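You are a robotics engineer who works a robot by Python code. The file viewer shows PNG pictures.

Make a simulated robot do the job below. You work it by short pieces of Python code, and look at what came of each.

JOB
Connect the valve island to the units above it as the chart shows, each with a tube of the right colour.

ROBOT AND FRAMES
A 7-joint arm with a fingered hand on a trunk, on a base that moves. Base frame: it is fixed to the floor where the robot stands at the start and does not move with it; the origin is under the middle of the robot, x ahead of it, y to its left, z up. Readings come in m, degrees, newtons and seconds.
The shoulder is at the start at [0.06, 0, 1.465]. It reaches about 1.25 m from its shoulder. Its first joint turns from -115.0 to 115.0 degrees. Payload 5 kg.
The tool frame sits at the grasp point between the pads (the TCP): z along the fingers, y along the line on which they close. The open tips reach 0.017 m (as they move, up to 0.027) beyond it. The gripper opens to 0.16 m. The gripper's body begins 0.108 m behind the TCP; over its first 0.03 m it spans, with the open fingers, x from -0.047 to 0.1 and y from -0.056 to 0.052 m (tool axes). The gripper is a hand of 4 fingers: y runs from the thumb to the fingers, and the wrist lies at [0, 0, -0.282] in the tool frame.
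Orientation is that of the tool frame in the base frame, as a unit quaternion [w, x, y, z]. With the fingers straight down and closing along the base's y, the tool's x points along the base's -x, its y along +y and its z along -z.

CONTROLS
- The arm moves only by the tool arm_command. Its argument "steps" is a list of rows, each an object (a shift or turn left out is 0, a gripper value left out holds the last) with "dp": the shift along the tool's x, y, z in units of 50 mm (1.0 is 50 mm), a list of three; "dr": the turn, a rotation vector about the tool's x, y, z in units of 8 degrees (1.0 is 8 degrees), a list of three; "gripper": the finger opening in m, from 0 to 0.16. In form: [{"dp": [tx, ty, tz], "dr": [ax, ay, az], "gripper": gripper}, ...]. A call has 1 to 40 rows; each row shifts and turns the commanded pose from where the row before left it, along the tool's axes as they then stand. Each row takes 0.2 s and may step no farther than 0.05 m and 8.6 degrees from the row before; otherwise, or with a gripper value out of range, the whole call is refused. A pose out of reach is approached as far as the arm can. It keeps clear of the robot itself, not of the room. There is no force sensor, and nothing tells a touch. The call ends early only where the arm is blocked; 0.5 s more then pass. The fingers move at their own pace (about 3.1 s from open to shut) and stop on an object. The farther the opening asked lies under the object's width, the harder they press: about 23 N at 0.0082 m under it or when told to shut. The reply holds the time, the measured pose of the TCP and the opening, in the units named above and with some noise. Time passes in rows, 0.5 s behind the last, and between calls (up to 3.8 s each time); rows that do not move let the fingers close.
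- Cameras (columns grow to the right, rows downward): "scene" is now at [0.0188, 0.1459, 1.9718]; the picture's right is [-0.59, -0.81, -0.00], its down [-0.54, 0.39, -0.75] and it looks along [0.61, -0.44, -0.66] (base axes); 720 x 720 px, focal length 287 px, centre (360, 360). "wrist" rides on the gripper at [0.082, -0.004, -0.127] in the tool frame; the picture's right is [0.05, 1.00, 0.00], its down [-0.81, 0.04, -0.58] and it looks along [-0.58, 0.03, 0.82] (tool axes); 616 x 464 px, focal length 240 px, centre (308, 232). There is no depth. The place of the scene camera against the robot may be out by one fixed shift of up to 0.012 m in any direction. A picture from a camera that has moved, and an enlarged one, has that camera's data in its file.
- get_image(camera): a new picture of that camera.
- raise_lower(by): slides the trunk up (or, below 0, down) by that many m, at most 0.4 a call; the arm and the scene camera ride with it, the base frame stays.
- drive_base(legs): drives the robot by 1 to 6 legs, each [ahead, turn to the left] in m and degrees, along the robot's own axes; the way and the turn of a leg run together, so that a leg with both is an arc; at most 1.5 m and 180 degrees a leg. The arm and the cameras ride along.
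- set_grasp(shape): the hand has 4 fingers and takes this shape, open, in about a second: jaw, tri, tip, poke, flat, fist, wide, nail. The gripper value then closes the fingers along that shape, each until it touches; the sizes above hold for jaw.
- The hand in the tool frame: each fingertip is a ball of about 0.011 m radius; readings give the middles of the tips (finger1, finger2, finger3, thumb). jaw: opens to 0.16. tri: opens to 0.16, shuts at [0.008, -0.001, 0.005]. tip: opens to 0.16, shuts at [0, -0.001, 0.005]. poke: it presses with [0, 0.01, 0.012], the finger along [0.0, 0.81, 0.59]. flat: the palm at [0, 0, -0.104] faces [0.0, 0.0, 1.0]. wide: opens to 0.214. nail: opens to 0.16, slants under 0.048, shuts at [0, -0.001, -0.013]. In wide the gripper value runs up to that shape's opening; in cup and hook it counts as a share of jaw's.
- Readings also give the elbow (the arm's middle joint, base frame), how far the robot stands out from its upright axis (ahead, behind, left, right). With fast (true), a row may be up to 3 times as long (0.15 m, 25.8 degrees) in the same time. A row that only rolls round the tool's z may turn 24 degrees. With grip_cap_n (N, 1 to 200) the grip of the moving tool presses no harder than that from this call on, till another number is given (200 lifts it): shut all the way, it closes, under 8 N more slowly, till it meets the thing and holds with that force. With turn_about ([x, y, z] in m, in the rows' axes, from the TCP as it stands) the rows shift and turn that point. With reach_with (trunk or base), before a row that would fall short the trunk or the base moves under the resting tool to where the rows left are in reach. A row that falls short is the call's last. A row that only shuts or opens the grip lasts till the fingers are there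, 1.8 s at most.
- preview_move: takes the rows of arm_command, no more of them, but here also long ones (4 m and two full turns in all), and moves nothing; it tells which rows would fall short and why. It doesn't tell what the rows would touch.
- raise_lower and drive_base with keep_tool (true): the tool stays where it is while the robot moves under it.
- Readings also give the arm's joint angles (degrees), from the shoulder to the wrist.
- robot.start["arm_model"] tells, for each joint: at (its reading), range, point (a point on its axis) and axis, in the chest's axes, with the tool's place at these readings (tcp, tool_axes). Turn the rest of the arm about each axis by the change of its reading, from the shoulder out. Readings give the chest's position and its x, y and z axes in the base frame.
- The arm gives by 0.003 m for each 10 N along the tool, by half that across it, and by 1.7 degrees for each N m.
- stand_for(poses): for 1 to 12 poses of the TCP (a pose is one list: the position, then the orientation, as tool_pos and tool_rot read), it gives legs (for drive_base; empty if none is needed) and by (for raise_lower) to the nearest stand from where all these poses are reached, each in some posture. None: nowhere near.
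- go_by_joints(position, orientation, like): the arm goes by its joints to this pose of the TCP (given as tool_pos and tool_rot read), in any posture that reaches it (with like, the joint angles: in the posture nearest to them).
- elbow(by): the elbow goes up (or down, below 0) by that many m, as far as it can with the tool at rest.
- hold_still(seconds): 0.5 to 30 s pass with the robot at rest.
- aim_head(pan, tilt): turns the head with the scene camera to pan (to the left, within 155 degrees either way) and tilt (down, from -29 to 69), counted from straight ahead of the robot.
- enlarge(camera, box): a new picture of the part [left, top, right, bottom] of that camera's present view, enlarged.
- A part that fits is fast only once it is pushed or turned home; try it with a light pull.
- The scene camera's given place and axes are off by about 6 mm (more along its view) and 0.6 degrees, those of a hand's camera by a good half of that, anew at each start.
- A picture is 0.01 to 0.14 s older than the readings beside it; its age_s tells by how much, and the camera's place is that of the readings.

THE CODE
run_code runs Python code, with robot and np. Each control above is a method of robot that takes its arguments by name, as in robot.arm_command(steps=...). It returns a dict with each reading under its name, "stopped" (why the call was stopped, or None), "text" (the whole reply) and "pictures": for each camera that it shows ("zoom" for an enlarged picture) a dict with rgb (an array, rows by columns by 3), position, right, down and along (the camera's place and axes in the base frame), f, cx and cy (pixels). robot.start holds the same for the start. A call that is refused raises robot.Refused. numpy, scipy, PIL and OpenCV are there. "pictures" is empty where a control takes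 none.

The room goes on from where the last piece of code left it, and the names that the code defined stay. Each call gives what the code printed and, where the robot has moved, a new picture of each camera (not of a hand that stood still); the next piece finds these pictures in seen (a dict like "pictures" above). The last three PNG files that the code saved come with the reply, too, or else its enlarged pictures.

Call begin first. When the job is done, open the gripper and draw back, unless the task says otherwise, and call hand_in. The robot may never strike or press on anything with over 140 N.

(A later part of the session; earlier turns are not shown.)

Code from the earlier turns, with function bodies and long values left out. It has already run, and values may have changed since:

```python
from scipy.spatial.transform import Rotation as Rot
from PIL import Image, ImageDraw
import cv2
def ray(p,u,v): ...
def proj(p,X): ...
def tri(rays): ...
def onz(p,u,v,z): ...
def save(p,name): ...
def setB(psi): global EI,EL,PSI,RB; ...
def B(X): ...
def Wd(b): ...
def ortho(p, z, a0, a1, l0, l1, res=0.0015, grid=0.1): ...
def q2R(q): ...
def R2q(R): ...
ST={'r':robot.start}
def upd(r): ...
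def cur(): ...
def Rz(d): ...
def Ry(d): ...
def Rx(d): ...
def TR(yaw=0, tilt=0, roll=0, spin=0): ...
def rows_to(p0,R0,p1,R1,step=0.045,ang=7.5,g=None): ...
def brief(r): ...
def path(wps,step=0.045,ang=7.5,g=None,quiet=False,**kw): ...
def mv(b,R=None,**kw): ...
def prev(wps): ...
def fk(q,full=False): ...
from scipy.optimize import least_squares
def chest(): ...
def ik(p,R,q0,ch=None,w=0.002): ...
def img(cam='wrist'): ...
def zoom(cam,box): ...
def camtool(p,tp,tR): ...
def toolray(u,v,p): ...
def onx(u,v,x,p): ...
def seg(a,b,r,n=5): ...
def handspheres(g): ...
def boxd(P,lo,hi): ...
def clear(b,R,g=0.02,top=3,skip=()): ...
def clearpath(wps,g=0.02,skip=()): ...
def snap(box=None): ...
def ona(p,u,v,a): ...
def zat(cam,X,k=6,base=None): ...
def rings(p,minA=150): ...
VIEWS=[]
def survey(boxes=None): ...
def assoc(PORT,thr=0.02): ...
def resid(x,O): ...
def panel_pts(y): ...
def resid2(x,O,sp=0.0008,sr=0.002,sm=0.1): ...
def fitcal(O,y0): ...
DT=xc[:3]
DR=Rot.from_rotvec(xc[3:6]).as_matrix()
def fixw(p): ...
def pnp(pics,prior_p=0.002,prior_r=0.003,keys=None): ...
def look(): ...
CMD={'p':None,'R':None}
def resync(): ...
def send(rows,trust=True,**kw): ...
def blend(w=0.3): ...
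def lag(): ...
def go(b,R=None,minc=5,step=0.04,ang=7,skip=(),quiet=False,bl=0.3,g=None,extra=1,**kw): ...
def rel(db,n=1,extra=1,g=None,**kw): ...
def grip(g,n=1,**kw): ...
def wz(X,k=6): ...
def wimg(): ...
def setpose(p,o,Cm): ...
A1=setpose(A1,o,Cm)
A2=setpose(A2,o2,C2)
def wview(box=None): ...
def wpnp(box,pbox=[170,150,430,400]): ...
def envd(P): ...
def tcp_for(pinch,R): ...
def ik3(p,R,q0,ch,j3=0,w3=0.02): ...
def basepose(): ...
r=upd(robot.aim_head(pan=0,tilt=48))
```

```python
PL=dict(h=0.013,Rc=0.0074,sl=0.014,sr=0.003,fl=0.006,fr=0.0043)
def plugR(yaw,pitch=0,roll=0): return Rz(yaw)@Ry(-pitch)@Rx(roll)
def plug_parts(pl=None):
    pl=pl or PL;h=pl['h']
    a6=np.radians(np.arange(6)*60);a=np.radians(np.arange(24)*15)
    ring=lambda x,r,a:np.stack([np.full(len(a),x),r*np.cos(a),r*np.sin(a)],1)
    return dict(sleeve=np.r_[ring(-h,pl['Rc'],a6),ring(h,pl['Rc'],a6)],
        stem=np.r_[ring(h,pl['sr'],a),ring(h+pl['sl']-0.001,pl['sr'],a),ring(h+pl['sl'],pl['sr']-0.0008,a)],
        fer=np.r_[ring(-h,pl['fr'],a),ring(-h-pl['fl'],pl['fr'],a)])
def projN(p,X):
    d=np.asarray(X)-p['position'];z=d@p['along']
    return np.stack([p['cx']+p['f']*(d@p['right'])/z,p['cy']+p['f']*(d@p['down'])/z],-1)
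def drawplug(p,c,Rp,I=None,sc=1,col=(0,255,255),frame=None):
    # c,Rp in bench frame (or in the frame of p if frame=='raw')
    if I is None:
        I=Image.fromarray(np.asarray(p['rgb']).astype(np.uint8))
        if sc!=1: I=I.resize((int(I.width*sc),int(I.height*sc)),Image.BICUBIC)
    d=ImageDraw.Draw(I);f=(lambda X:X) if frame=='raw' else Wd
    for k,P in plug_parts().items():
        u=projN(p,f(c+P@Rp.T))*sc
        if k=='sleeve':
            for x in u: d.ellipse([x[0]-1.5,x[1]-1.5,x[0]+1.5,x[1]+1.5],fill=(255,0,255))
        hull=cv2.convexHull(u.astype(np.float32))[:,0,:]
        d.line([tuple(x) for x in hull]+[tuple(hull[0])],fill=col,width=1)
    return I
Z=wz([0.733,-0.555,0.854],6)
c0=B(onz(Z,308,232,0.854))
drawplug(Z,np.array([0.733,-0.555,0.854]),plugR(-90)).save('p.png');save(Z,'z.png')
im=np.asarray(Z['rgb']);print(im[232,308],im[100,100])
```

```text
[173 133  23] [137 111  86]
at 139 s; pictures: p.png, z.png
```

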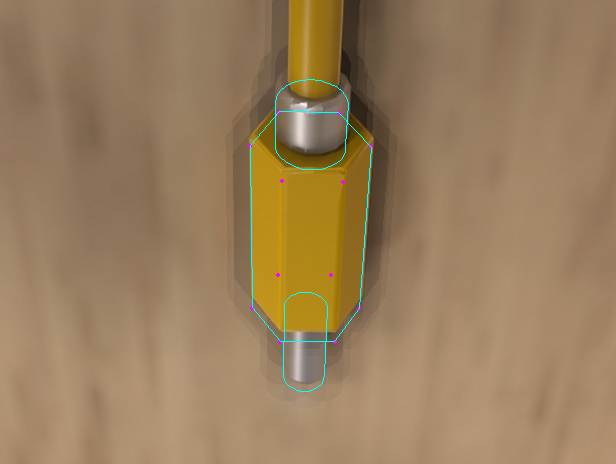

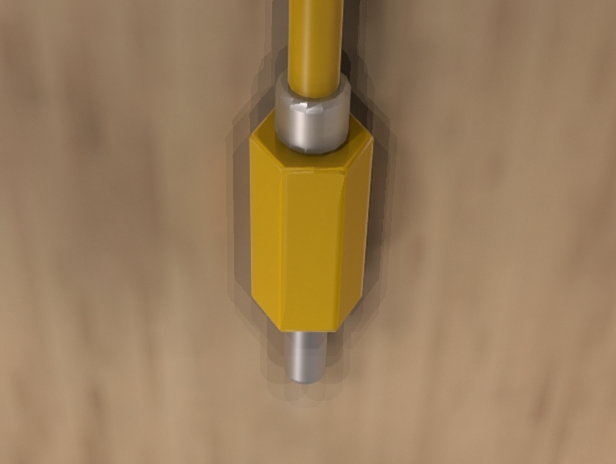

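```python
from scipy.ndimage import map_coordinates
HN=np.stack([np.zeros(6),np.cos(np.radians(30+60*np.arange(6))),np.sin(np.radians(30+60*np.arange(6)))],1)
def hit_sleeve(o,P,pl):
    # is segment o->P (shortened) passing through the sleeve
    N=np.r_[HN,[[1,0,0],[-1,0,0]]];dd=np.r_[np.full(6,pl['Rc']*0.866),pl['h'],pl['h']]-0.0001
    D=P-o;den=D@N.T;num=dd-N@o
    with np.errstate(divide='ignore',invalid='ignore'): t=num/den
    t0=np.where(den<0,t,-9).max(1);t1=np.where(den>0,t,9).min(1)
    return (t0<t1)&(t0<0.997)
def hit_cyl(o,P,x0,x1,r):
    D=P-o;a=(D[:,1:]**2).sum(1);b=D[:,1:]@o[1:];c=o[1:]@o[1:]-r*r;disc=b*b-a*c
    ok=disc>0;s=np.sqrt(np.maximum(disc,0));ta=(-b-s)/a;tb=(-b+s)/a
    u0=(x0-o[0])/D[:,0];u1=(x1-o[0])/D[:,0]
    t0=np.maximum(ta,np.minimum(u0,u1));t1=np.minimum(tb,np.maximum(u0,u1))
    return ok&(t0<t1)&(t0<0.996)
def plug_edges(o,pl):
    h,Rc=pl['h'],pl['Rc'];a6=np.radians(np.arange(7)*60);Vx=np.stack([np.zeros(7),Rc*np.cos(a6),Rc*np.sin(a6)],1)
    fv=HN@o>Rc*0.866;P=[];T=[];K=[]
    def line(a,b,n,k):
        for t in np.linspace(0.12,0.88,n): P.append(a+(b-a)*t);T.append((b-a)/np.linalg.norm(b-a));K.append(k)
    ex=np.array([1.,0,0])
    for i in range(6):
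        if fv[i]!=fv[i-1]: line(Vx[i]-h*ex,Vx[i]+h*ex,16,0)
        elif fv[i]: line(Vx[i]-h*ex,Vx[i]+h*ex,8,3)
        for s in(-1,1):
            ev=s*o[0]>h
            if fv[i]!=ev: line(Vx[i]+s*h*ex,Vx[i+1]+s*h*ex,8,0)
            elif ev: line(Vx[i]+s*h*ex,Vx[i+1]+s*h*ex,6,3)
    ph=np.arctan2(o[2],o[1]);dist=np.hypot(o[1],o[2])
    for x0,x1,r,k in((h,h+pl['sl']-0.001,pl['sr'],1),(-h-pl['fl']+0.0005,-h,pl['fr'],2)):
        for s in(-1,1):
            an=ph+s*np.arccos(min(1,r/dist));v=np.array([0,r*np.cos(an),r*np.sin(an)]);line(v+x0*ex,v+x1*ex,10 if k==1 else 6,k)
    def arc(x,r,a0,a1,n,k):
        for an in np.linspace(a0,a1,n): P.append(np.array([x,r*np.cos(an),r*np.sin(an)]));T.append(np.array([0,-np.sin(an),np.cos(an)]));K.append(k)
    if o[0]<h+pl['sl']: arc(h+pl['sl']-0.0003,pl['sr']-0.0004,ph-0.9,ph+0.9,8,1)
    else: arc(h+pl['sl']-0.0003,pl['sr']-0.0004,ph+np.pi-0.9,ph+np.pi+0.9,8,1)
    if o[0]<-h: arc(-h,pl['fr'],ph-1.3,ph+1.3,12,2)
    P,T,K=np.array(P),np.array(T),np.array(K)
    vis=~hit_sleeve(o,P,pl)&~hit_cyl(o,P,-h-pl['fl'],-h,pl['fr']*np.where(K==2,0.9,1.12).mean()*0+pl['fr']*0.97)&~hit_cyl(o,P,-h-0.03,-h-pl['fl'],0.0036)&~hit_cyl(o,P,h,h+pl['sl'],pl['sr']*0.8)
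    return P[vis],T[vis],K[vis]
def feat(p):
    im=cv2.GaussianBlur(np.asarray(p['rgb']).astype(np.float32),(0,0),0.9)+12
    L=np.log(im);m=L.mean(2)
    return np.stack([m*0.8,(L[...,0]-L[...,1])*1.5,(L[...,2]-L[...,1])*1.2],-1)
def cmask(p,col):
    im=cv2.GaussianBlur(np.asarray(p['rgb']).astype(np.float32),(0,0),1.0);r,g,b=im[...,0],im[...,1],im[...,2]
    if col=='yellow': return (b<0.45*g)&(g>0.6*r)&(r>50)
    if col=='red': return (g<0.5*r)&(b<0.55*r)&(r>45)
    if col=='green': return (g>1.25*r)&(g>1.15*b)&(g>30)
    if col=='blue': return (b>1.6*r)&(b>1.1*g)&(b>40)
    return (im.max(2)<62)&(r-b<16)
def fitplug(pics,c,Rp,free=(0,1,5),prior=None,ranges=(16,10,6,4,3),pl=None,occl=None,toW=None,shape=False):
    # c,Rp in bench frame; dof: 0-2 shift (bench), 3 roll (plug x), 4 pitch (plug y), 5 yaw (about bench z)
    pl=dict(pl or PL);toW=toW or Wd;F=[feat(p) for p in pics];free=list(free);c0=np.array(c,float);R0=Rp.copy()
    RW=toW(np.eye(3)).T
    prior=np.array(prior if prior is not None else [0.01,0.01,0.01,0.5,0.3,0.3])
    def pose(x):
        e=np.zeros(6);e[free]=x[:len(free)]
        return c0+e[:3],Rz(np.degrees(e[5]))@R0@Rot.from_rotvec([0,e[4],0]).as_matrix()@Rot.from_rotvec([e[3],0,0]).as_matrix()
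    x=np.zeros(len(free)+(2 if shape else 0))
    for rg in ranges:
        c,Rp=pose(x);M=[]
        for p,Fi in zip(pics,F):
            o=Rp.T@(RW.T@p['position']-c);P,T,K=plug_edges(o,pl)
            u=projN(p,toW(c+P@Rp.T));t=projN(p,toW(c+(P+T*1e-4)@Rp.T))-u;t/=np.linalg.norm(t,axis=1)[:,None]+1e-12;n=np.stack([-t[:,1],t[:,0]],1)
            keep=(u[:,0]>3)&(u[:,1]>3)&(u[:,0]<Fi.shape[1]-3)&(u[:,1]<Fi.shape[0]-3)
            if occl is not None: keep&=~occl(p,toW(c+P@Rp.T))
            if rg>6: keep&=K!=3
            P,K,u,t,n=P[keep],K[keep],u[keep],t[keep],n[keep]
            s=np.arange(-rg-1,rg+1.01,0.5);G=0
            for dt in(-2,0,2):
                xy=u[:,None]+n[:,None]*s[None,:,None]+t[:,None]*dt-0.5
                G=G+np.stack([map_coordinates(Fi[...,k],[xy[...,1],xy[...,0]],order=1,mode='nearest') for k in range(3)],-1)/3
            g=np.linalg.norm(G[:,4:]-G[:,:-4],axis=-1)/2;ss=s[2:-2]
            j=np.argmax(g*np.exp(-0.5*(ss/rg)**2),1);gm=g[np.arange(len(j)),j]
            ok=(j>0)&(j<len(ss)-1)&(gm>0.012)
            w=np.clip(gm/0.08,0.15,1)*np.where(K==3,0.35,1)
            M.append((p,P[ok],(u+n*ss[j][:,None])[ok],n[ok],w[ok],K[ok]))
        def f(x):
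            c,Rp=pose(x);out=[]
            for p,P,q,n,w,K in M:
                if shape:
                    P=P.copy();m=(K==0)|(K==3);P[m,1:]*=1+x[-1];P[m,0]*=1+x[-2]
                out.append(((projN(p,toW(c+P@Rp.T))-q)*n).sum(1)*w)
            return np.r_[np.concatenate(out),x[:len(free)]/prior[free]*2]
        sol=least_squares(f,x,loss='cauchy',f_scale=max(0.7,rg/4),x_scale=np.r_[prior[free]*0+np.array([1e-3]*3+[0.05]*3)[free],[0.01]*(len(x)-len(free))]);x=sol.x
    c,Rp=pose(x);res=sol.fun[:-len(free)]
    info=dict(n=len(res),inl=float(np.mean(np.abs(res)<1)),med=float(np.median(np.abs(res))),M=M,x=x)
    return c,Rp,info
def showfit(p,c,Rp,info,k=0,frame=None):
    I=drawplug(p,c,Rp,frame=frame,col=(0,160,160));d=ImageDraw.Draw(I)
    for q in info['M'][k][2]: d.point([q[0],q[1]],fill=(255,255,255))
    return I
def ypr(Rp):
    x=Rp[:,0];yaw=np.degrees(np.arctan2(x[1],x[0]));pit=np.degrees(np.arcsin(x[2]));Q=plugR(yaw,pit).T@Rp
    return np.round([yaw,pit,np.degrees(np.arctan2(Q[2,1],Q[1,1]))],1)
c,Rp,info=fitplug([Z],[0.733,-0.554,0.854],plugR(-90));print(c,ypr(Rp),info['n'],info['inl'],info['med'])
c,Rp,info=fitplug([Z],c,Rp,free=(0,1,2,3,4,5),ranges=(6,4,3,3));print(c,ypr(Rp),info['n'],info['inl'],info['med'])
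showfit(Z,c,Rp,info).save('p.png')
c2,Rp2,info=fitplug([A1,A2],[0.733,0.0495,0.854],plugR(90),free=(0,1,2,3,4,5),ranges=(16,10,6,4,3,3),shape=True);print(c2,ypr(Rp2),info['n'],info['inl'],info['med'],info['x'])
showfit(A2,c2,Rp2,info,1).save('p2.png');showfit(A1,c2,Rp2,info,0).save('p3.png')
```

```text
[ 0.7331 -0.5529  0.854 ] [-90.   0.   0.] 140 0.8071428571428572 0.4410889472225388
[ 0.7332 -0.5553  0.8514] [-90.1   1.4  -1.1] 146 0.821917808219178 0.3407669167159389
[0.7326 0.0492 0.8551] [90.1  0.3 -3.2] 280 0.875 0.2750731283754586 [-0.0004 -0.0003  0.0011 -0.0554 -0.005   0.0017 -0.0055 -0.0188]
at 139 s; pictures: p.png, p2.png, p3.png
```

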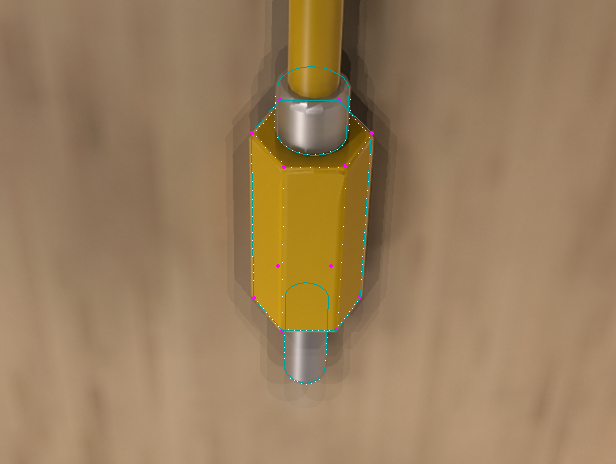

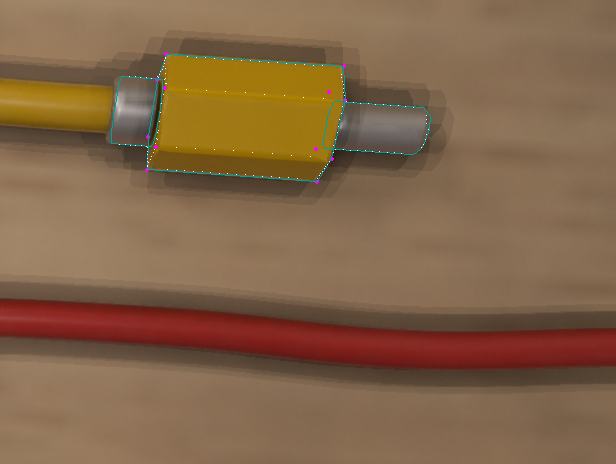

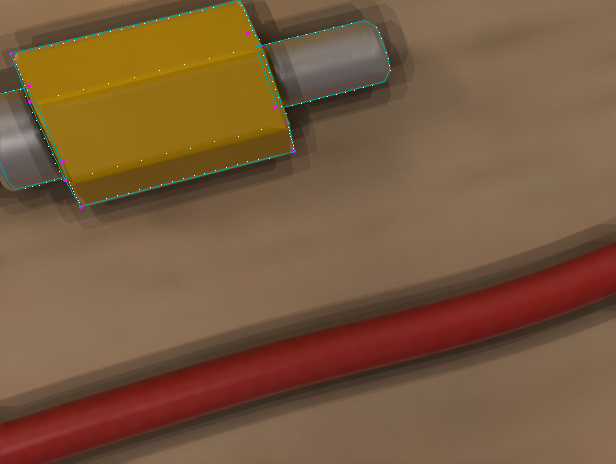

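```python
PL['Rc']=0.00728;PL['h']=0.01293
CT_R=Rot.from_matrix(np.array([v['tR'].T@v['C'] for v in VIEWS])).mean().as_matrix()
CT_p=np.array([0.0824,-0.0040,-0.1270])+CT_R@DT;CT_R=CT_R@DR
print(CT_p,CT_R)
def attool(z,p=None,R=None):
    # camera pose from a tool pose (default: tracked command pose)
    p=CMD['p'] if p is None else p;R=CMD['R'] if R is None else R
    return setpose(z,p+R@CT_p,R@CT_R)
def intool(z): return setpose(z,CT_p,CT_R)
TOOLCAM=dict(position=CT_p,right=CT_R[:,0],down=CT_R[:,1],along=CT_R[:,2],f=240.4,cx=308.,cy=232.)
def zbox(u,k):
    w,h=616/k/2,464/k/2;u=np.clip(u,[w,h],[616-w,464-h]);return [u[0]-w,u[1]-h,u[0]+w,u[1]+h]
def wzc(Xb,k=6):
    u=proj(TOOLCAM,CMD['R'].T@(Wd(Xb)-CMD['p']));return zoom('wrist',zbox(u,k))
def tips(n=6):
    F=[]
    for i in range(n): F.append(upd(robot.hold_still(seconds=0.5))['fingertips'])
    return np.mean(F,0),np.std(F,0)
grip(0.026,2)
m,sd=tips();print(m,sd)
z=intool(zoom('wrist',zbox(proj(TOOLCAM,[0,0,0.005]),4)))
I=Image.fromarray(z['rgb']);d=ImageDraw.Draw(I)
for t,rr in((m[1],0.011),(m[3],0.012)):
    u=proj(z,t);r_=rr*z['f']/np.linalg.norm(t-CT_p);d.ellipse([u[0]-r_,u[1]-r_,u[0]+r_,u[1]+r_],outline=(0,255,255))
I.save('p.png')
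```

```text
[ 0.08   -0.003  -0.1238] [[ 0.0539 -0.8159 -0.5756]
 [ 0.9985  0.0456  0.0289]
 [ 0.0027 -0.5763  0.8172]]
[[ 0.0299  0.1227 -0.0132]
 [-0.0002  0.0233  0.0061]
 [-0.0298  0.1232 -0.0129]
 [ 0.     -0.0251  0.0036]] [[0. 0. 0.]
 [0. 0. 0.]
 [0. 0. 0.]
 [0. 0. 0.]]
at 144 s; pictures: scene, wrist, p.png
```

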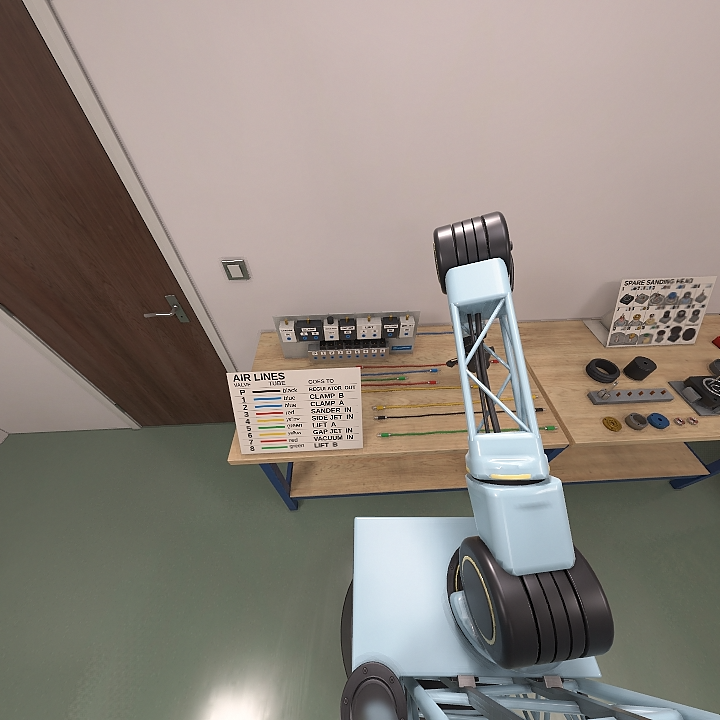

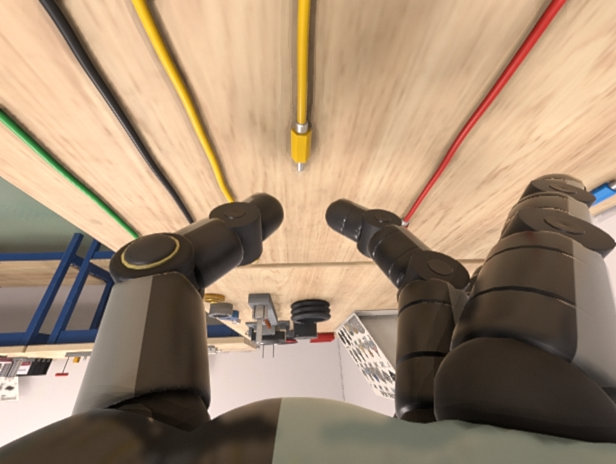

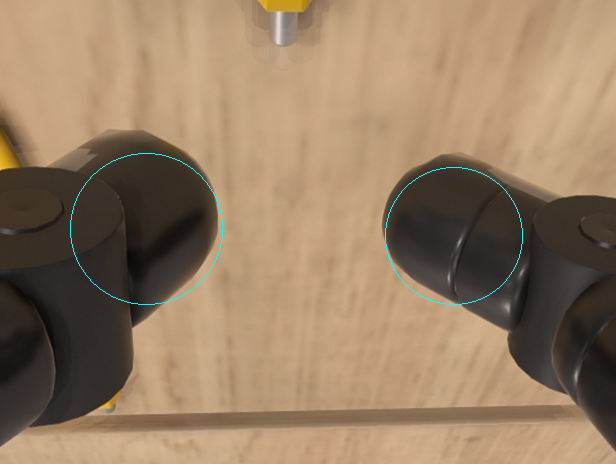

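```python
PIN=np.array([0.001,-0.0008,0.0057])
ZP=0.8548
def locate(c,Rp,k=6,free=(0,1,5),ranges=(20,12,6,4,3),name='p.png',occl=None,**kw):
    z=attool(wzc(c,k));c,Rp,info=fitplug([z],c,Rp,free=free,ranges=ranges,occl=occl,**kw)
    print('plug',c,ypr(Rp),info['n'],'inl %.2f med %.2f'%(info['inl'],info['med']))
    if name: showfit(z,c,Rp,info).save(name)
    return c,Rp,z,info
def finger_occl(p,X):
    # points hidden by the two pinching fingers (p: picture with world pose from CMD)
    ft=np.array(ST['r']['fingertips']);o=CMD['R'].T@(p['position']-CMD['p']);Xt=(X-CMD['p'])@CMD['R']
    S=[]
    off=np.array([0.001,0,0.0008])
    for t,dv,r0 in((ft[1]+off,np.array([0,0.0175,-0.014]),0.0113),(ft[3]+off,np.array([0,-0.018,-0.016]),0.0123)):
        S+=seg(t,t+dv,r0,5)
    out=np.zeros(len(X),bool);D=Xt-o;L=np.linalg.norm(D,axis=1);D=D/L[:,None]
    for s in S:
        tt=D@(s[:3]-o);dd=np.linalg.norm(s[:3]-o-tt[:,None]*D,axis=1)
        out|=(dd<s[3]+0.0004)&(tt-np.sqrt(np.maximum(s[3]**2-dd**2,0))<L+0.001)
    return out
def grasp_pose(c,Rp,back=0.005,up=0.005,tilt=25,roll=3):
    yaw=ypr(Rp)[0];R=TR(yaw,tilt,roll)
    return tcp_for(c-back*plugR(yaw)[:,0]+[0,0,up],R),R
c,Rp,z,info=locate(np.array([0.7331,-0.553,ZP]),plugR(-90),name=None)
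b,R=grasp_pose(c,Rp)
go(b+[0,0,0.012],R,bl=0)
c,Rp,z,info=locate(c,Rp,occl=finger_occl,name='p.png')
c6,Rp6,z,info=locate(c,Rp,free=(0,1,2,5),ranges=(6,4,3),occl=finger_occl,name=None)
```

```text
plug [ 0.7327 -0.5547  0.8548] [-89.9   0.    0. ] 141 inl 0.86 med 0.47
at [ 0.7332 -0.5482  0.8774] lag [ 2.4  0.6 -0.1] [ 0.01 -0.03  0.03] J [-6.4, 61.4, -22.7, 98.4, -16.4, 16.7, 9.3] clr ('th/bench', 12.5)
plug [ 0.7337 -0.5547  0.8548] [-90.   0.   0.] 129 inl 0.78 med 0.56
plug [ 0.7335 -0.5524  0.8563] [-89.8   0.    0. ] 134 inl 0.80 med 0.44
at 145 s; pictures: scene, wrist, p.png
```

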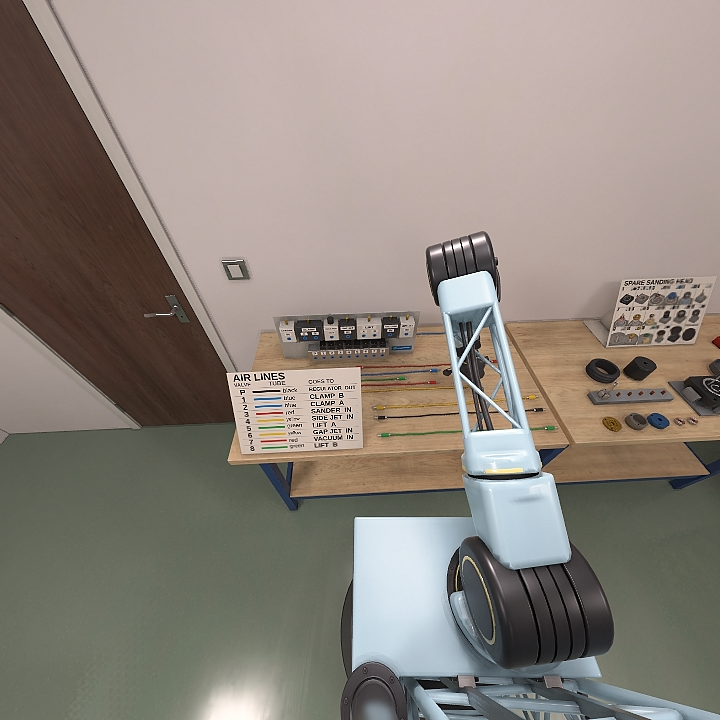

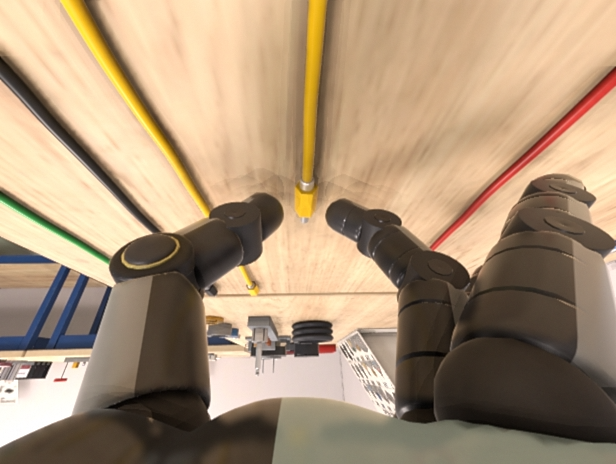

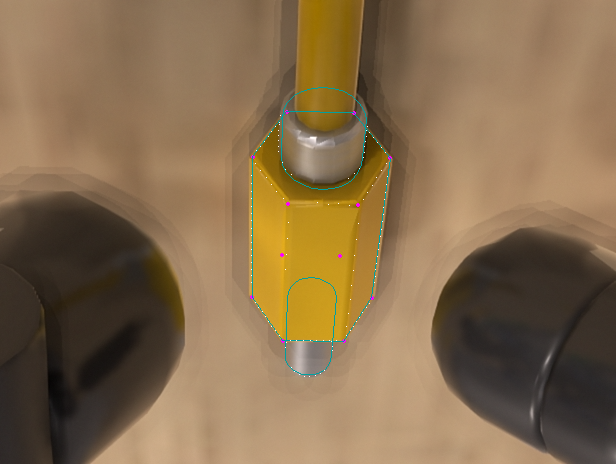

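```python
PL['Rc']=0.00737
b,R=grasp_pose(c,Rp)
go(b,R,bl=0,minc=-3,step=0.006)
print(ST['r']['fingertips'])
z=attool(wzc(c,6));save(z,'p0.png')
r=grip(0.0,2);print(r['opening'],r['fingertips'],lag())
z=attool(wzc(c,6));save(z,'p1.png')
def inhand(ct,Rt,ranges=(20,12,8,5,3,3),name='p2.png',prior=(0.003,0.003,0.003,0.4,0.2,0.2),free=(0,1,2,3,4,5)):
    # ct,Rt: plug pose in tool frame
    cw=B(CMD['p']+CMD['R']@ct);Rw=RB.T@CMD['R']@Rt
    z=attool(wzc(cw,6));cw,Rw,info=fitplug([z],cw,Rw,free=free,ranges=ranges,occl=finger_occl,prior=prior)
    if name: showfit(z,cw,Rw,info).save(name)
    ct=CMD['R'].T@(Wd(cw)-CMD['p']);Rt=CMD['R'].T@RB@Rw
    print('in hand',np.round((ct-PIN)*1000,1),'world',cw,ypr(Rw),info['n'],'inl %.2f med %.2f'%(info['inl'],info['med']))
    return ct,Rt,z,info
ct=CMD['R'].T@(Wd(c)-CMD['p']);Rt=CMD['R'].T@RB@Rp;print((ct-PIN)*1000)
ct,Rt,z,info=inhand(ct,Rt,name=None)
rel([0,0,0.03],n=4);print(ST['r']['opening'],ST['r']['fingertips'])
ct,Rt,z,info=inhand(ct,Rt)
```

```text
at [ 0.7342 -0.5482  0.8654] lag [ 0.6 -0.9  5.7] [-0.21  0.28  0.13] J [-6.3, 62.2, -22.6, 97.6, -16.3, 17.1, 9.2] clr ('th/bench', 0.5)
[[0.0299, 0.1227, -0.0132], [-0.0002, 0.0233, 0.0061], [-0.0298, 0.1232, -0.0129], [-0.0007, -0.0248, 0.002]]
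0.0026 [[0.0299, 0.1198, -0.0109], [-0.0005, 0.0063, 0.0054], [-0.0303, 0.1194, -0.0102], [0.0001, -0.0191, 0.004]] (array([0.7, 0.2, 5.2]), array([-0.14,  0.51,  0.01]))
[-2.4213 -0.2617  6.6384]
in hand [-7.2  0.9 10.4] world [ 0.7349 -0.5606  0.8535] [-80.7  20.2  40.4] 35 inl 0.89 med 0.28
0.0004 [[0.0299, 0.1097, -0.0027], [-0.0005, 0.003, 0.0048], [-0.0301, 0.1098, -0.003], [-0.0004, -0.0149, 0.0024]]
in hand [-8.1 -0.   9.6] world [ 0.7339 -0.5611  0.8845] [-77.9  18.6  39.5] 4 inl 1.00 med 0.29
at 150 s; pictures: scene, wrist, p0.png, p1.png, p2.png
```

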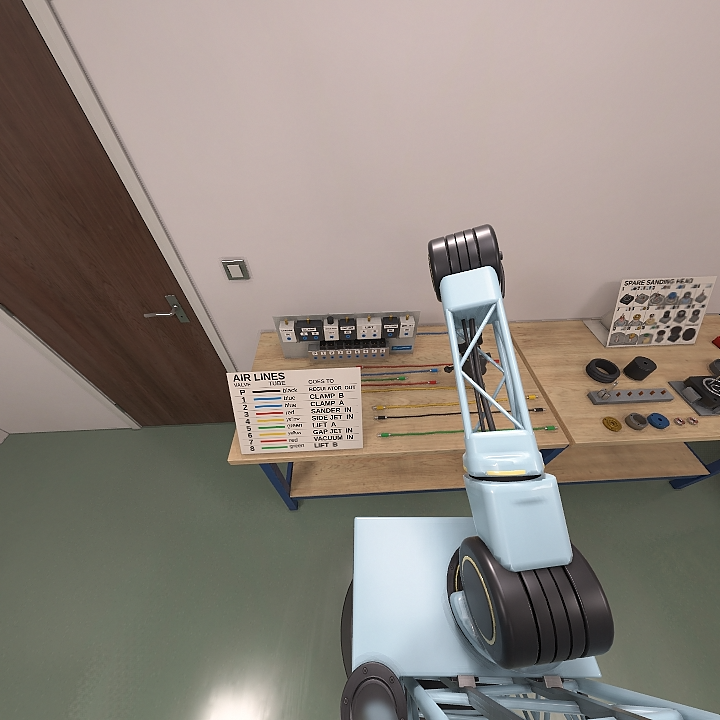

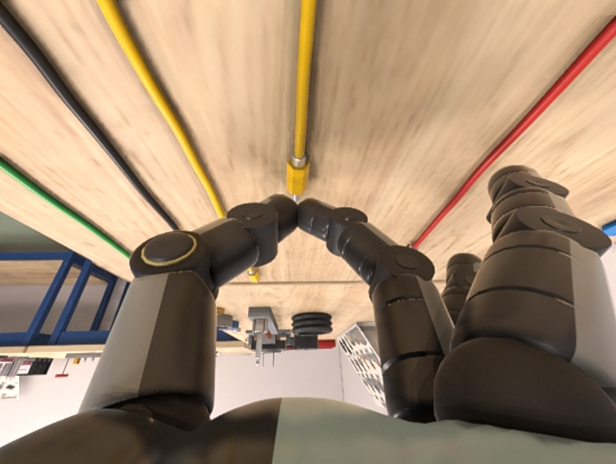

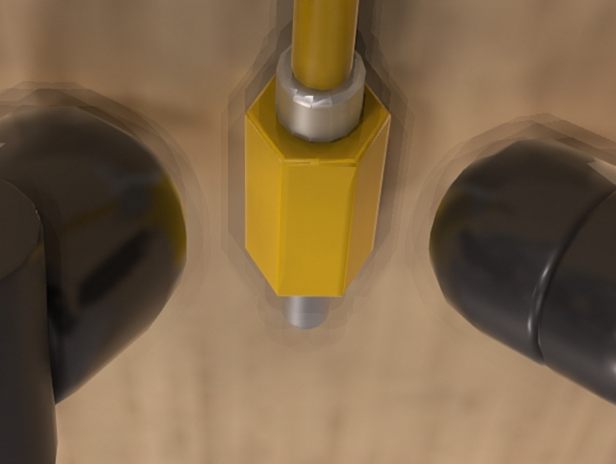

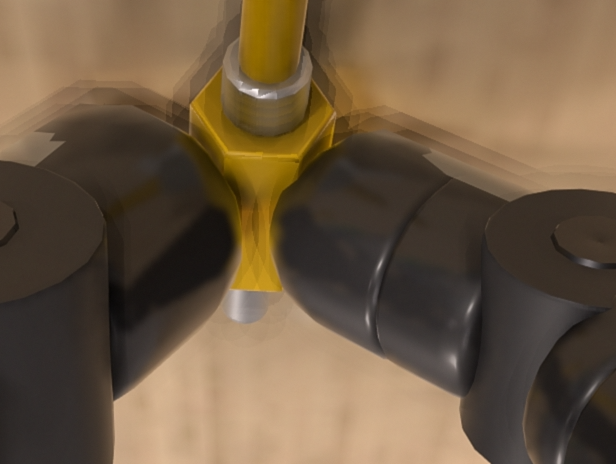

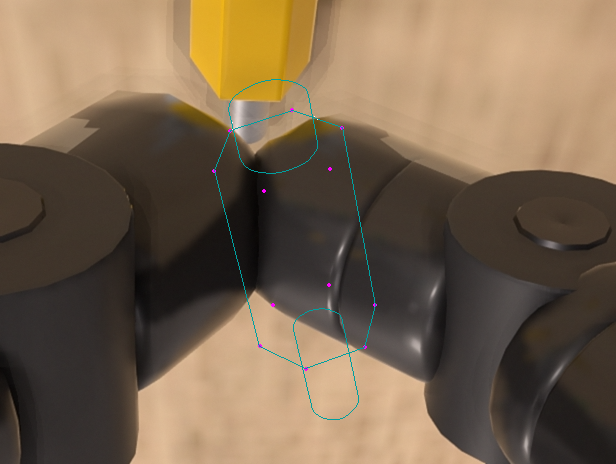

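```python
grip(0.014,2)
go([0.7,-0.45,1.1],TR(-45,10,0))
go([0.62,-0.2,1.35],TR(0,0,20))
Rv=RB@Ry(33)@Rx(70)@np.diag([-1.,1,-1])
print(prev([(Wd([0.46,0.04,1.5]),Rv)]))
```

```text
at [ 0.7  -0.45  1.1 ] lag [-0.6  0.6 -2.2] [-0.12 -0.07  0.15] J [18.7, 31.9, 10.3, 111.2, -21.7, 30.3, -40.5] clr ('th/bench', 50.0)
at [ 0.62 -0.2   1.35] lag [ 0.6 -0.9 -0.7] [-0.21 -0.08 -0.29] J [40.6, 13.5, 47.7, 109.3, 11.2, 60.8, -92.1] clr ('f3/units', 118.4)
every row is in reach
fingertips at the last pose, as now bent (base frame): [[0.501, -0.072, 1.62], [0.464, -0.078, 1.513], [0.55, -0.086, 1.588], [0.442, -0.088, 1.484]]
at 155 s; pictures: scene, wrist
```

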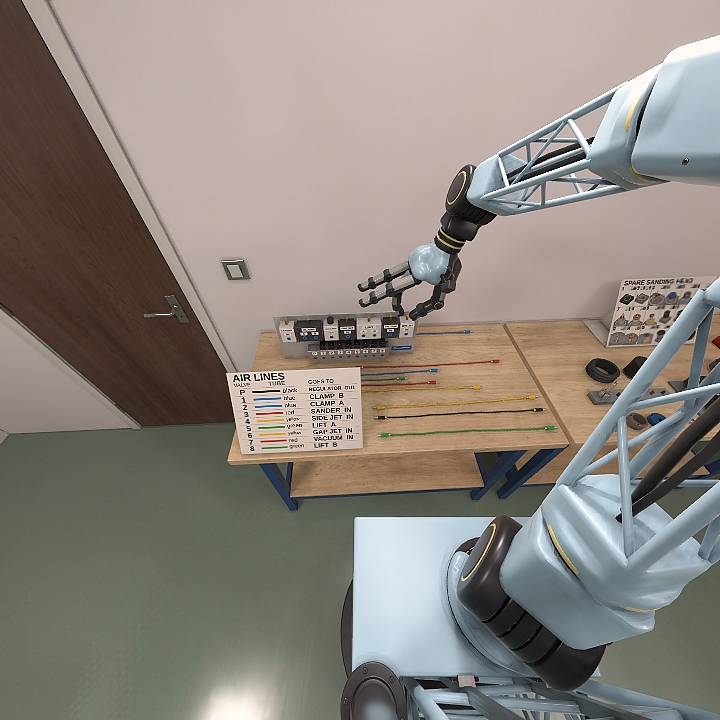

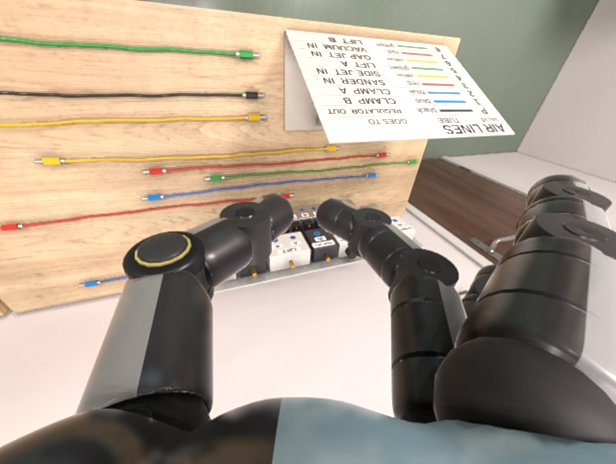

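```python
S=img('scene');hc=B(S['position']);print(hc)
bt=np.array([0.46,0.04,1.52]);xv=hc-bt;xv/=np.linalg.norm(xv);zv=np.array([0.1,1,-0.35]);zv-=xv*(zv@xv);zv/=np.linalg.norm(zv)
Rv=RB@np.array([xv,np.cross(zv,xv),zv]).T
go(bt,Rv)
r=upd(robot.aim_head(pan=18,tilt=33))
def profile(name,half=0.05,plane='x'):
    upd(robot.hold_still(seconds=0.5));S=img('scene');z=zat('scene',CMD['p'],7,S)
    res=2*half/720;ys=np.arange(-half,half,res);zs_=np.arange(-half*1.2,half*0.8,res);Y,Zz=np.meshgrid(ys,zs_)
    Pt=np.stack([0*Y,Y,Zz],-1) if plane=='x' else np.stack([Y,Zz,0*Y],-1)
    u=projN(z,CMD['p']+Pt@CMD['R'].T)-0.5
    im=cv2.remap(z['rgb'],u[...,0].astype(np.float32),u[...,1].astype(np.float32),cv2.INTER_CUBIC)
    im=(255*(im/255.)**0.6).astype(np.uint8);I=Image.fromarray(im);d=ImageDraw.Draw(I)
    T=lambda y,z_:((y+half)/res,(z_+half*1.2)/res)
    for y in np.arange(-0.05,0.051,0.01):
        for z_ in np.arange(-0.06,0.041,0.01):
            a,b=T(y,z_);d.line([a-2,b,a+2,b],fill=(0,255,255));d.line([a,b-2,a,b+2],fill=(0,255,255))
    a,b=T(0,0);d.ellipse([a-3,b-3,a+3,b+3],fill=(255,0,0))
    ft=ST['r']['fingertips'];print(ft)
    if plane=='x':
      for t,rr in((ft[1],0.011),(ft[3],0.012)):
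        a,b=T(t[1],t[2]);r_=rr/res;d.ellipse([a-r_,b-r_,a+r_,b+r_],outline=(255,255,0))
    I.save(name)
profile('p0.png')
r=upd(robot.set_grasp(shape='nail'));grip(0.014,3)
profile('p1.png')
```

```text
[ 0.052  -0.0682  1.8106]
at [0.46 0.04 1.52] lag [ 0.4 -1.7  1.7] [0.37 0.12 0.16] J [47.6, 12.5, 61.9, 123.6, 73.6, 86.2, -93.8] clr ('th/chart', 253.1)
[[0.0303, 0.1236, -0.0149], [-0.0004, 0.0185, 0.0075], [-0.0297, 0.1255, -0.0148], [0.0001, -0.0203, 0.0048]]
[[0.0298, 0.1251, -0.0145], [0.0009, 0.0181, -0.0116], [-0.0303, 0.1249, -0.0152], [-0.0002, -0.0195, -0.0136]]
at 165 s; pictures: scene, wrist, p0.png, p1.png
```

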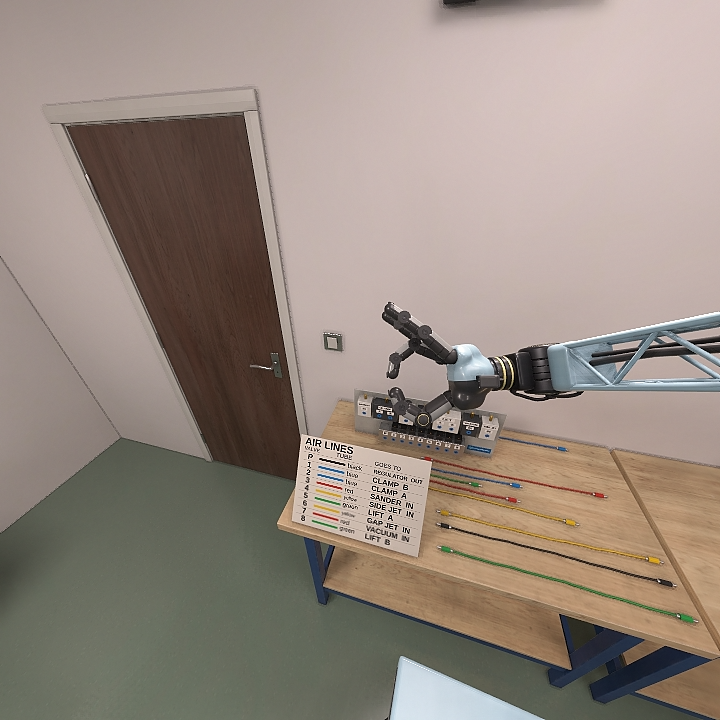

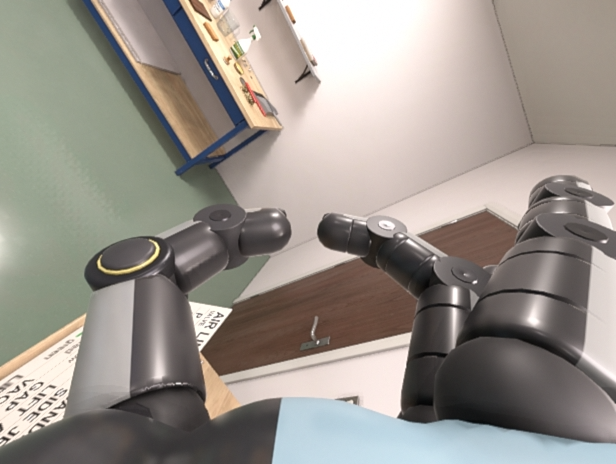

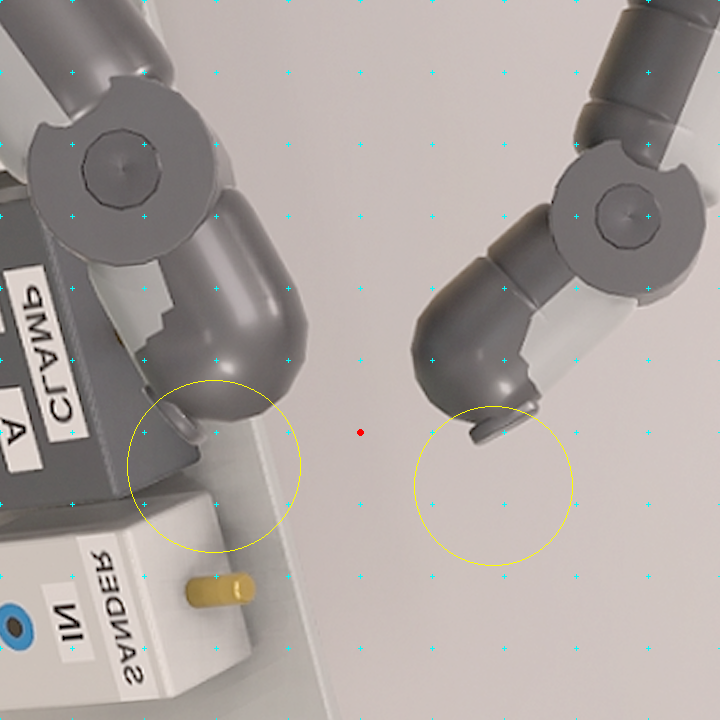

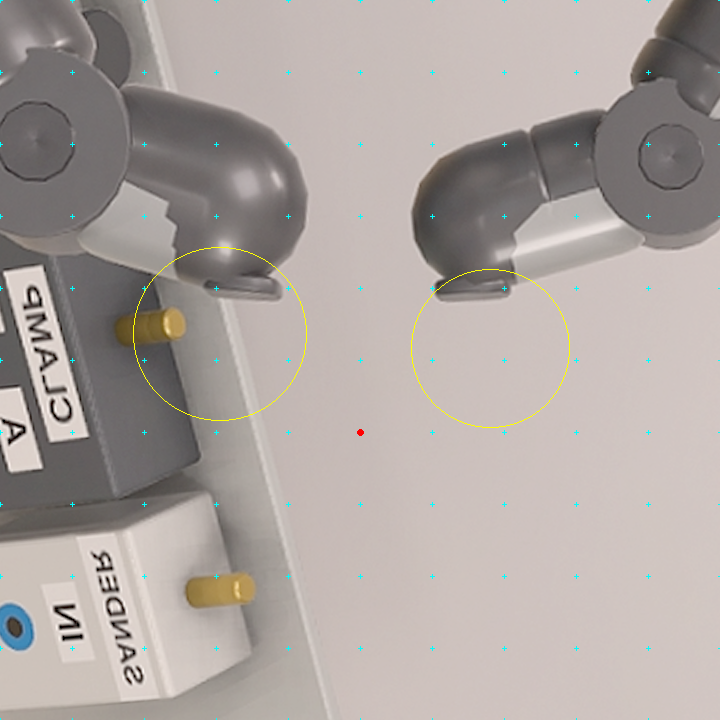

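```python
SHAPE='nail'
_hs=handspheres
def handspheres(g):
    if ST['r']['shape']!='nail' or g>0.06: 
        S,N=_hs(g);return S,N
    S,N=_hs(g);keep=[i for i,n in enumerate(N) if n not in('f2','th')];S=list(S[keep]);N=[N[i] for i in keep];h=g/2
    def add(n,l): S.extend(l);N.extend([n]*len(l))
    add('f2',seg([0,h+0.011,-0.012],[0,h+0.036,-0.019],0.011,3)+seg([0,h+0.036,-0.019],[0,0.064+0.3*h,-0.052],0.013)+seg([0,0.064+0.3*h,-0.052],[0,0.04,-0.105],0.014))
    add('th',seg([0,-h-0.012,-0.0135],[0,-h-0.038,-0.021],0.013,3)+seg([0,-h-0.038,-0.021],[0,-0.07-0.25*h,-0.05],0.015)+seg([0,-0.07-0.25*h,-0.05],[0,-0.042,-0.105],0.017))
    return np.array(S),N
def finger_occl(p,X):
    ft=np.array(ST['r']['fingertips']);o=CMD['R'].T@(p['position']-CMD['p']);Xt=(X-CMD['p'])@CMD['R']
    S=[];off=np.array([0.001,0,0.0008]);nail=ST['r']['shape']=='nail'
    for t,dv,r0 in((ft[1]+off,np.array([0,0.025,-0.007] if nail else [0,0.0175,-0.016]),0.0105),(ft[3]+off,np.array([0,-0.026,-0.007] if nail else [0,-0.014,-0.02]),0.012)):
        S+=seg(t,t+dv,r0,5)
    out=np.zeros(len(X),bool);D=Xt-o;L=np.linalg.norm(D,axis=1);D=D/L[:,None]
    for s in S:
        tt=D@(s[:3]-o);dd=np.linalg.norm(s[:3]-o-tt[:,None]*D,axis=1)
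        out|=(dd<s[3]+0.0004)&(tt-np.sqrt(np.maximum(s[3]**2-dd**2,0))<L+0.001)
    return out
go([0.62,-0.2,1.35],TR(0,0,20));r=upd(robot.aim_head(pan=-5,tilt=48))
go([0.7,-0.45,1.1],TR(-45,0,0),g=0.026)
go([0.73,-0.55,0.91],TR(-90,0,0))
def coarse(col,c,yaw,k=3,box=None):
    # slide the sleeve outline over the colour mask near c
    z=attool(wzc(c,k));m=cmask(z,col).astype(np.float32);best=None
    P=plug_parts();H,W=m.shape
    def score(cc,yw):
        Rp=plugR(yw);hs=cv2.convexHull(projN(z,Wd(cc+P['sleeve']@Rp.T)).astype(np.float32))
        a=np.zeros((H,W),np.uint8);cv2.fillConvexPoly(a,np.round((hs-0.5)*8).astype(np.int32),1,shift=3)
        b=cv2.dilate(a,np.ones((9,9),np.uint8))
        t=np.zeros((H,W),np.uint8);u=projN(z,Wd(cc+np.array([[-0.02,0,0],[-0.035,0,0]])@Rp.T));cv2.line(t,tuple(int(x) for x in u[0]),tuple(int(x) for x in u[1]),1,3)
        return m[a>0].mean()-0.7*m[(b>0)&(a==0)].mean()+(0.15*m[t>0].mean() if t.any() else 0) if a.any() else -1
    dt=cv2.distanceTransform(cv2.morphologyEx(m.astype(np.uint8),cv2.MORPH_CLOSE,np.ones((3,3),np.uint8)),cv2.DIST_L2,5)
    u0=proj(z,Wd(c));yy,xx=np.mgrid[:H,:W];sc=z['f']/np.linalg.norm(Wd(c)-z['position'])
    dt=dt*np.exp(-0.5*((xx-u0[0])**2+(yy-u0[1])**2)/(0.03*sc)**2)
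    v,u=np.unravel_index(np.argmax(cv2.GaussianBlur(dt,(0,0),3)),dt.shape)
    cc=B(onz(z,u+0.5,v+0.5,c[2]));x=np.array([cc[0],cc[1],yaw]);f=lambda x:score(np.array([x[0],x[1],c[2]]),x[2]);fb=f(x)
    for st in (4,2,1,0.5):
        imp=True
        while imp:
            imp=False
            for dx in ([.001,0,0],[0,.001,0],[0,0,3]):
                for s in(1,-1):
                    y=x+s*st*np.array(dx);fy=f(y)
                    if fy>fb+1e-4: x,fb,imp=y,fy,True
    return np.array([x[0],x[1],c[2]]),plugR(x[2]),fb
c,Rp,fb=coarse('yellow',np.array([0.729,-0.554,ZP]),-90);print(c,ypr(Rp),fb)
c,Rp,z,info=locate(c,Rp,ranges=(10,6,4,3))
```

```text
at [ 0.62 -0.2   1.35] lag [1.4 1.4 2.2] [-0.22 -0.17  0.17] J [39.7, 13.1, 46.3, 109.0, 12.0, 61.3, -93.1] clr ('f2/chart', 262.4)
at [ 0.7  -0.45  1.1 ] lag [ 0.1 -0.6 -1. ] [0.09 0.33 0.03] J [25.9, 35.8, 17.3, 104.1, -14.8, 42.6, -48.7] clr ('f3/units', 111.2)
at [ 0.73 -0.55  0.91] lag [ 0.6 -1.2 -1.1] [ 0.37  0.3  -0.31] J [22.3, 55.9, 3.5, 92.1, -5.1, 32.6, -18.9] clr ('f1/bench', 62.0)
[ 0.7291 -0.5526  0.8548] [-91.5   0.    0. ] 1.0490682
plug [ 0.7291 -0.5524  0.8548] [-92.1   0.    0. ] 145 inl 0.85 med 0.44
at 174 s; pictures: scene, wrist, p.png
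```

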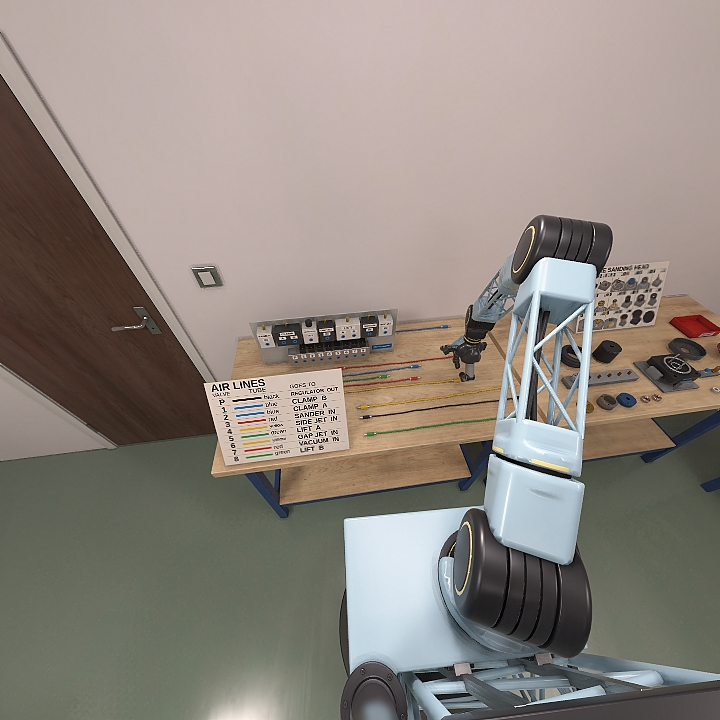

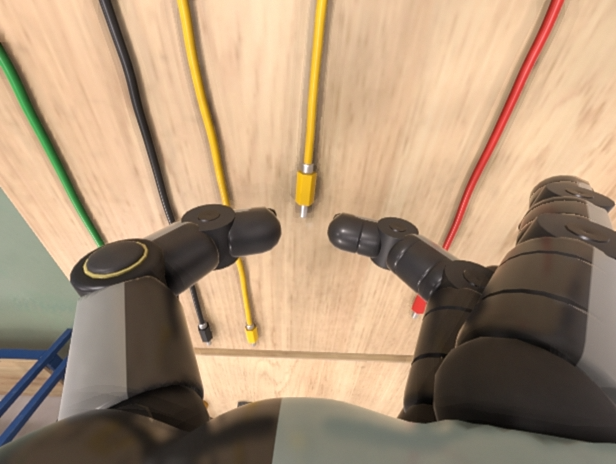

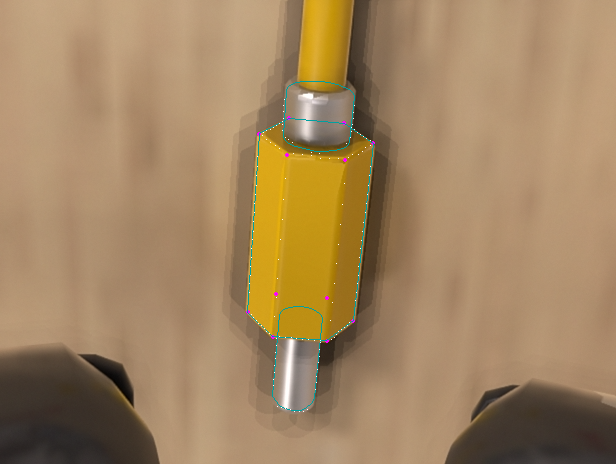

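```python
yaw=ypr(Rp)[0];R=TR(yaw,0,3)
PINN=np.array([0.001,-0.0008,-0.006])
b=c-0.002*plugR(yaw)[:,0]-RB.T@R@PINN;b[2]=0.860
go(b,R,bl=0,minc=-3,step=0.015)
for i in range(13):
    c1,Rp1,z,info=locate(c,Rp,ranges=(12,6,4,3),occl=finger_occl,name=None)
    print('z %.4f'%B(CMD['p'])[2],'lag',lag()[0],np.array(ST['r']['fingertips'])[:,2]*1000,np.round((c1-c)*1000,1))
    if i==0: f0=np.array(ST['r']['fingertips']);c_0=c1
    if np.abs(np.array(ST['r']['fingertips'])-f0)[[1,3],2].max()>0.0006: break
    rel([0,0,-0.001],extra=2)
save(z,'p0.png')
```

```text
at [ 0.7302 -0.5515  0.86  ] lag [-0.3  0.1  0.1] [-0.26 -0.07  0.23] J [22.5, 59.4, 3.2, 93.3, -4.6, 24.4, -17.9] clr ('th/bench', 11.2)
plug [ 0.7296 -0.5542  0.8548] [-92.3   0.    0. ] 146 inl 0.82 med 0.54
z 0.8600 lag [-0.3  0.1  0.1] [-14.5 -11.7 -15.2 -13.5] [ 0.5 -1.8  0. ]
plug [ 0.7294 -0.5543  0.8548] [-92.3   0.    0. ] 145 inl 0.78 med 0.48
z 0.8590 lag [-0.3  1.1 -2.3] [-14.5 -11.7 -15.2 -13.5] [ 0.3 -1.9  0. ]
plug [ 0.7292 -0.5544  0.8548] [-92.3   0.    0. ] 140 inl 0.81 med 0.45
z 0.8580 lag [-1.1  0.6 -1.3] [-14.5 -11.7 -15.2 -13.5] [ 0.1 -1.9  0. ]
plug [ 0.7302 -0.5538  0.8548] [-92.5   0.    0. ] 140 inl 0.72 med 0.53
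z 0.8570 lag [-1.3  1.7 -0.1] [-14.5 -11.7 -15.2 -13.5] [ 1.1 -1.3  0. ]
plug [ 0.7302 -0.553   0.8548] [-92.4   0.    0. ] 142 inl 0.75 med 0.65
z 0.8560 lag [-0.3 -0.   0.6] [-14.5 -11.7 -15.2 -13.5] [ 1.1 -0.5  0. ]
plug [ 0.7301 -0.5531  0.8548] [-92.3   0.    0. ] 145 inl 0.81 med 0.49
z 0.8550 lag [-0.9 -0.2 -0.7] [-14.5 -11.7 -15.2 -13.5] [ 1.  -0.7  0. ]
plug [ 0.7301 -0.5523  0.8548] [-92.6   0.    0. ] 142 inl 0.77 med 0.53
z 0.8540 lag [-0.9 -0.2  0.4] [-14.5 -11.7 -15.2 -13.5] [1.  0.2 0. ]
plug [ 0.73   -0.5528  0.8548] [-92.6   0.    0. ] 138 inl 0.69 med 0.60
z 0.8530 lag [-0.3 -0.4 -1.2] [-14.5 -11.7 -15.2 -13.5] [ 0.9 -0.4  0. ]
plug [ 0.7298 -0.5529  0.8548] [-92.6   0.    0. ] 139 inl 0.70 med 0.62
z 0.8520 lag [ 0.  -0.9  0.9] [-14.5 -11.7 -15.2 -13.5] [ 0.7 -0.5  0. ]
plug [ 0.7295 -0.5533  0.8548] [-92.3   0.    0. ] 142 inl 0.75 med 0.41
z 0.8510 lag [ 0.8  0.4 -1. ] [-14.5 -11.7 -15.2 -13.5] [ 0.4 -0.9  0. ]
plug [ 0.7296 -0.5524  0.8548] [-92.6   0.    0. ] 143 inl 0.71 med 0.65
z 0.8500 lag [0.8 0.4 0.1] [-14.5 -11.7 -15.2 -13.5] [0.5 0.  0. ]
plug [ 0.7304 -0.5524  0.8548] [-92.5   0.    0. ] 144 inl 0.68 med 0.57
z 0.8490 lag [-1.9 -0.5  0.8] [-14.5 -11.7 -15.2 -13.5] [1.3 0.1 0. ]
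plug [ 0.7304 -0.5517  0.8548] [-92.5   0.    0. ] 140 inl 0.84 med 0.38
z 0.8480 lag [-1.9 -0.5  1.5] [-14.5 -11.7 -15.2 -13.5] [1.3 0.8 0. ]
at 184 s; pictures: scene, wrist, p0.png
```

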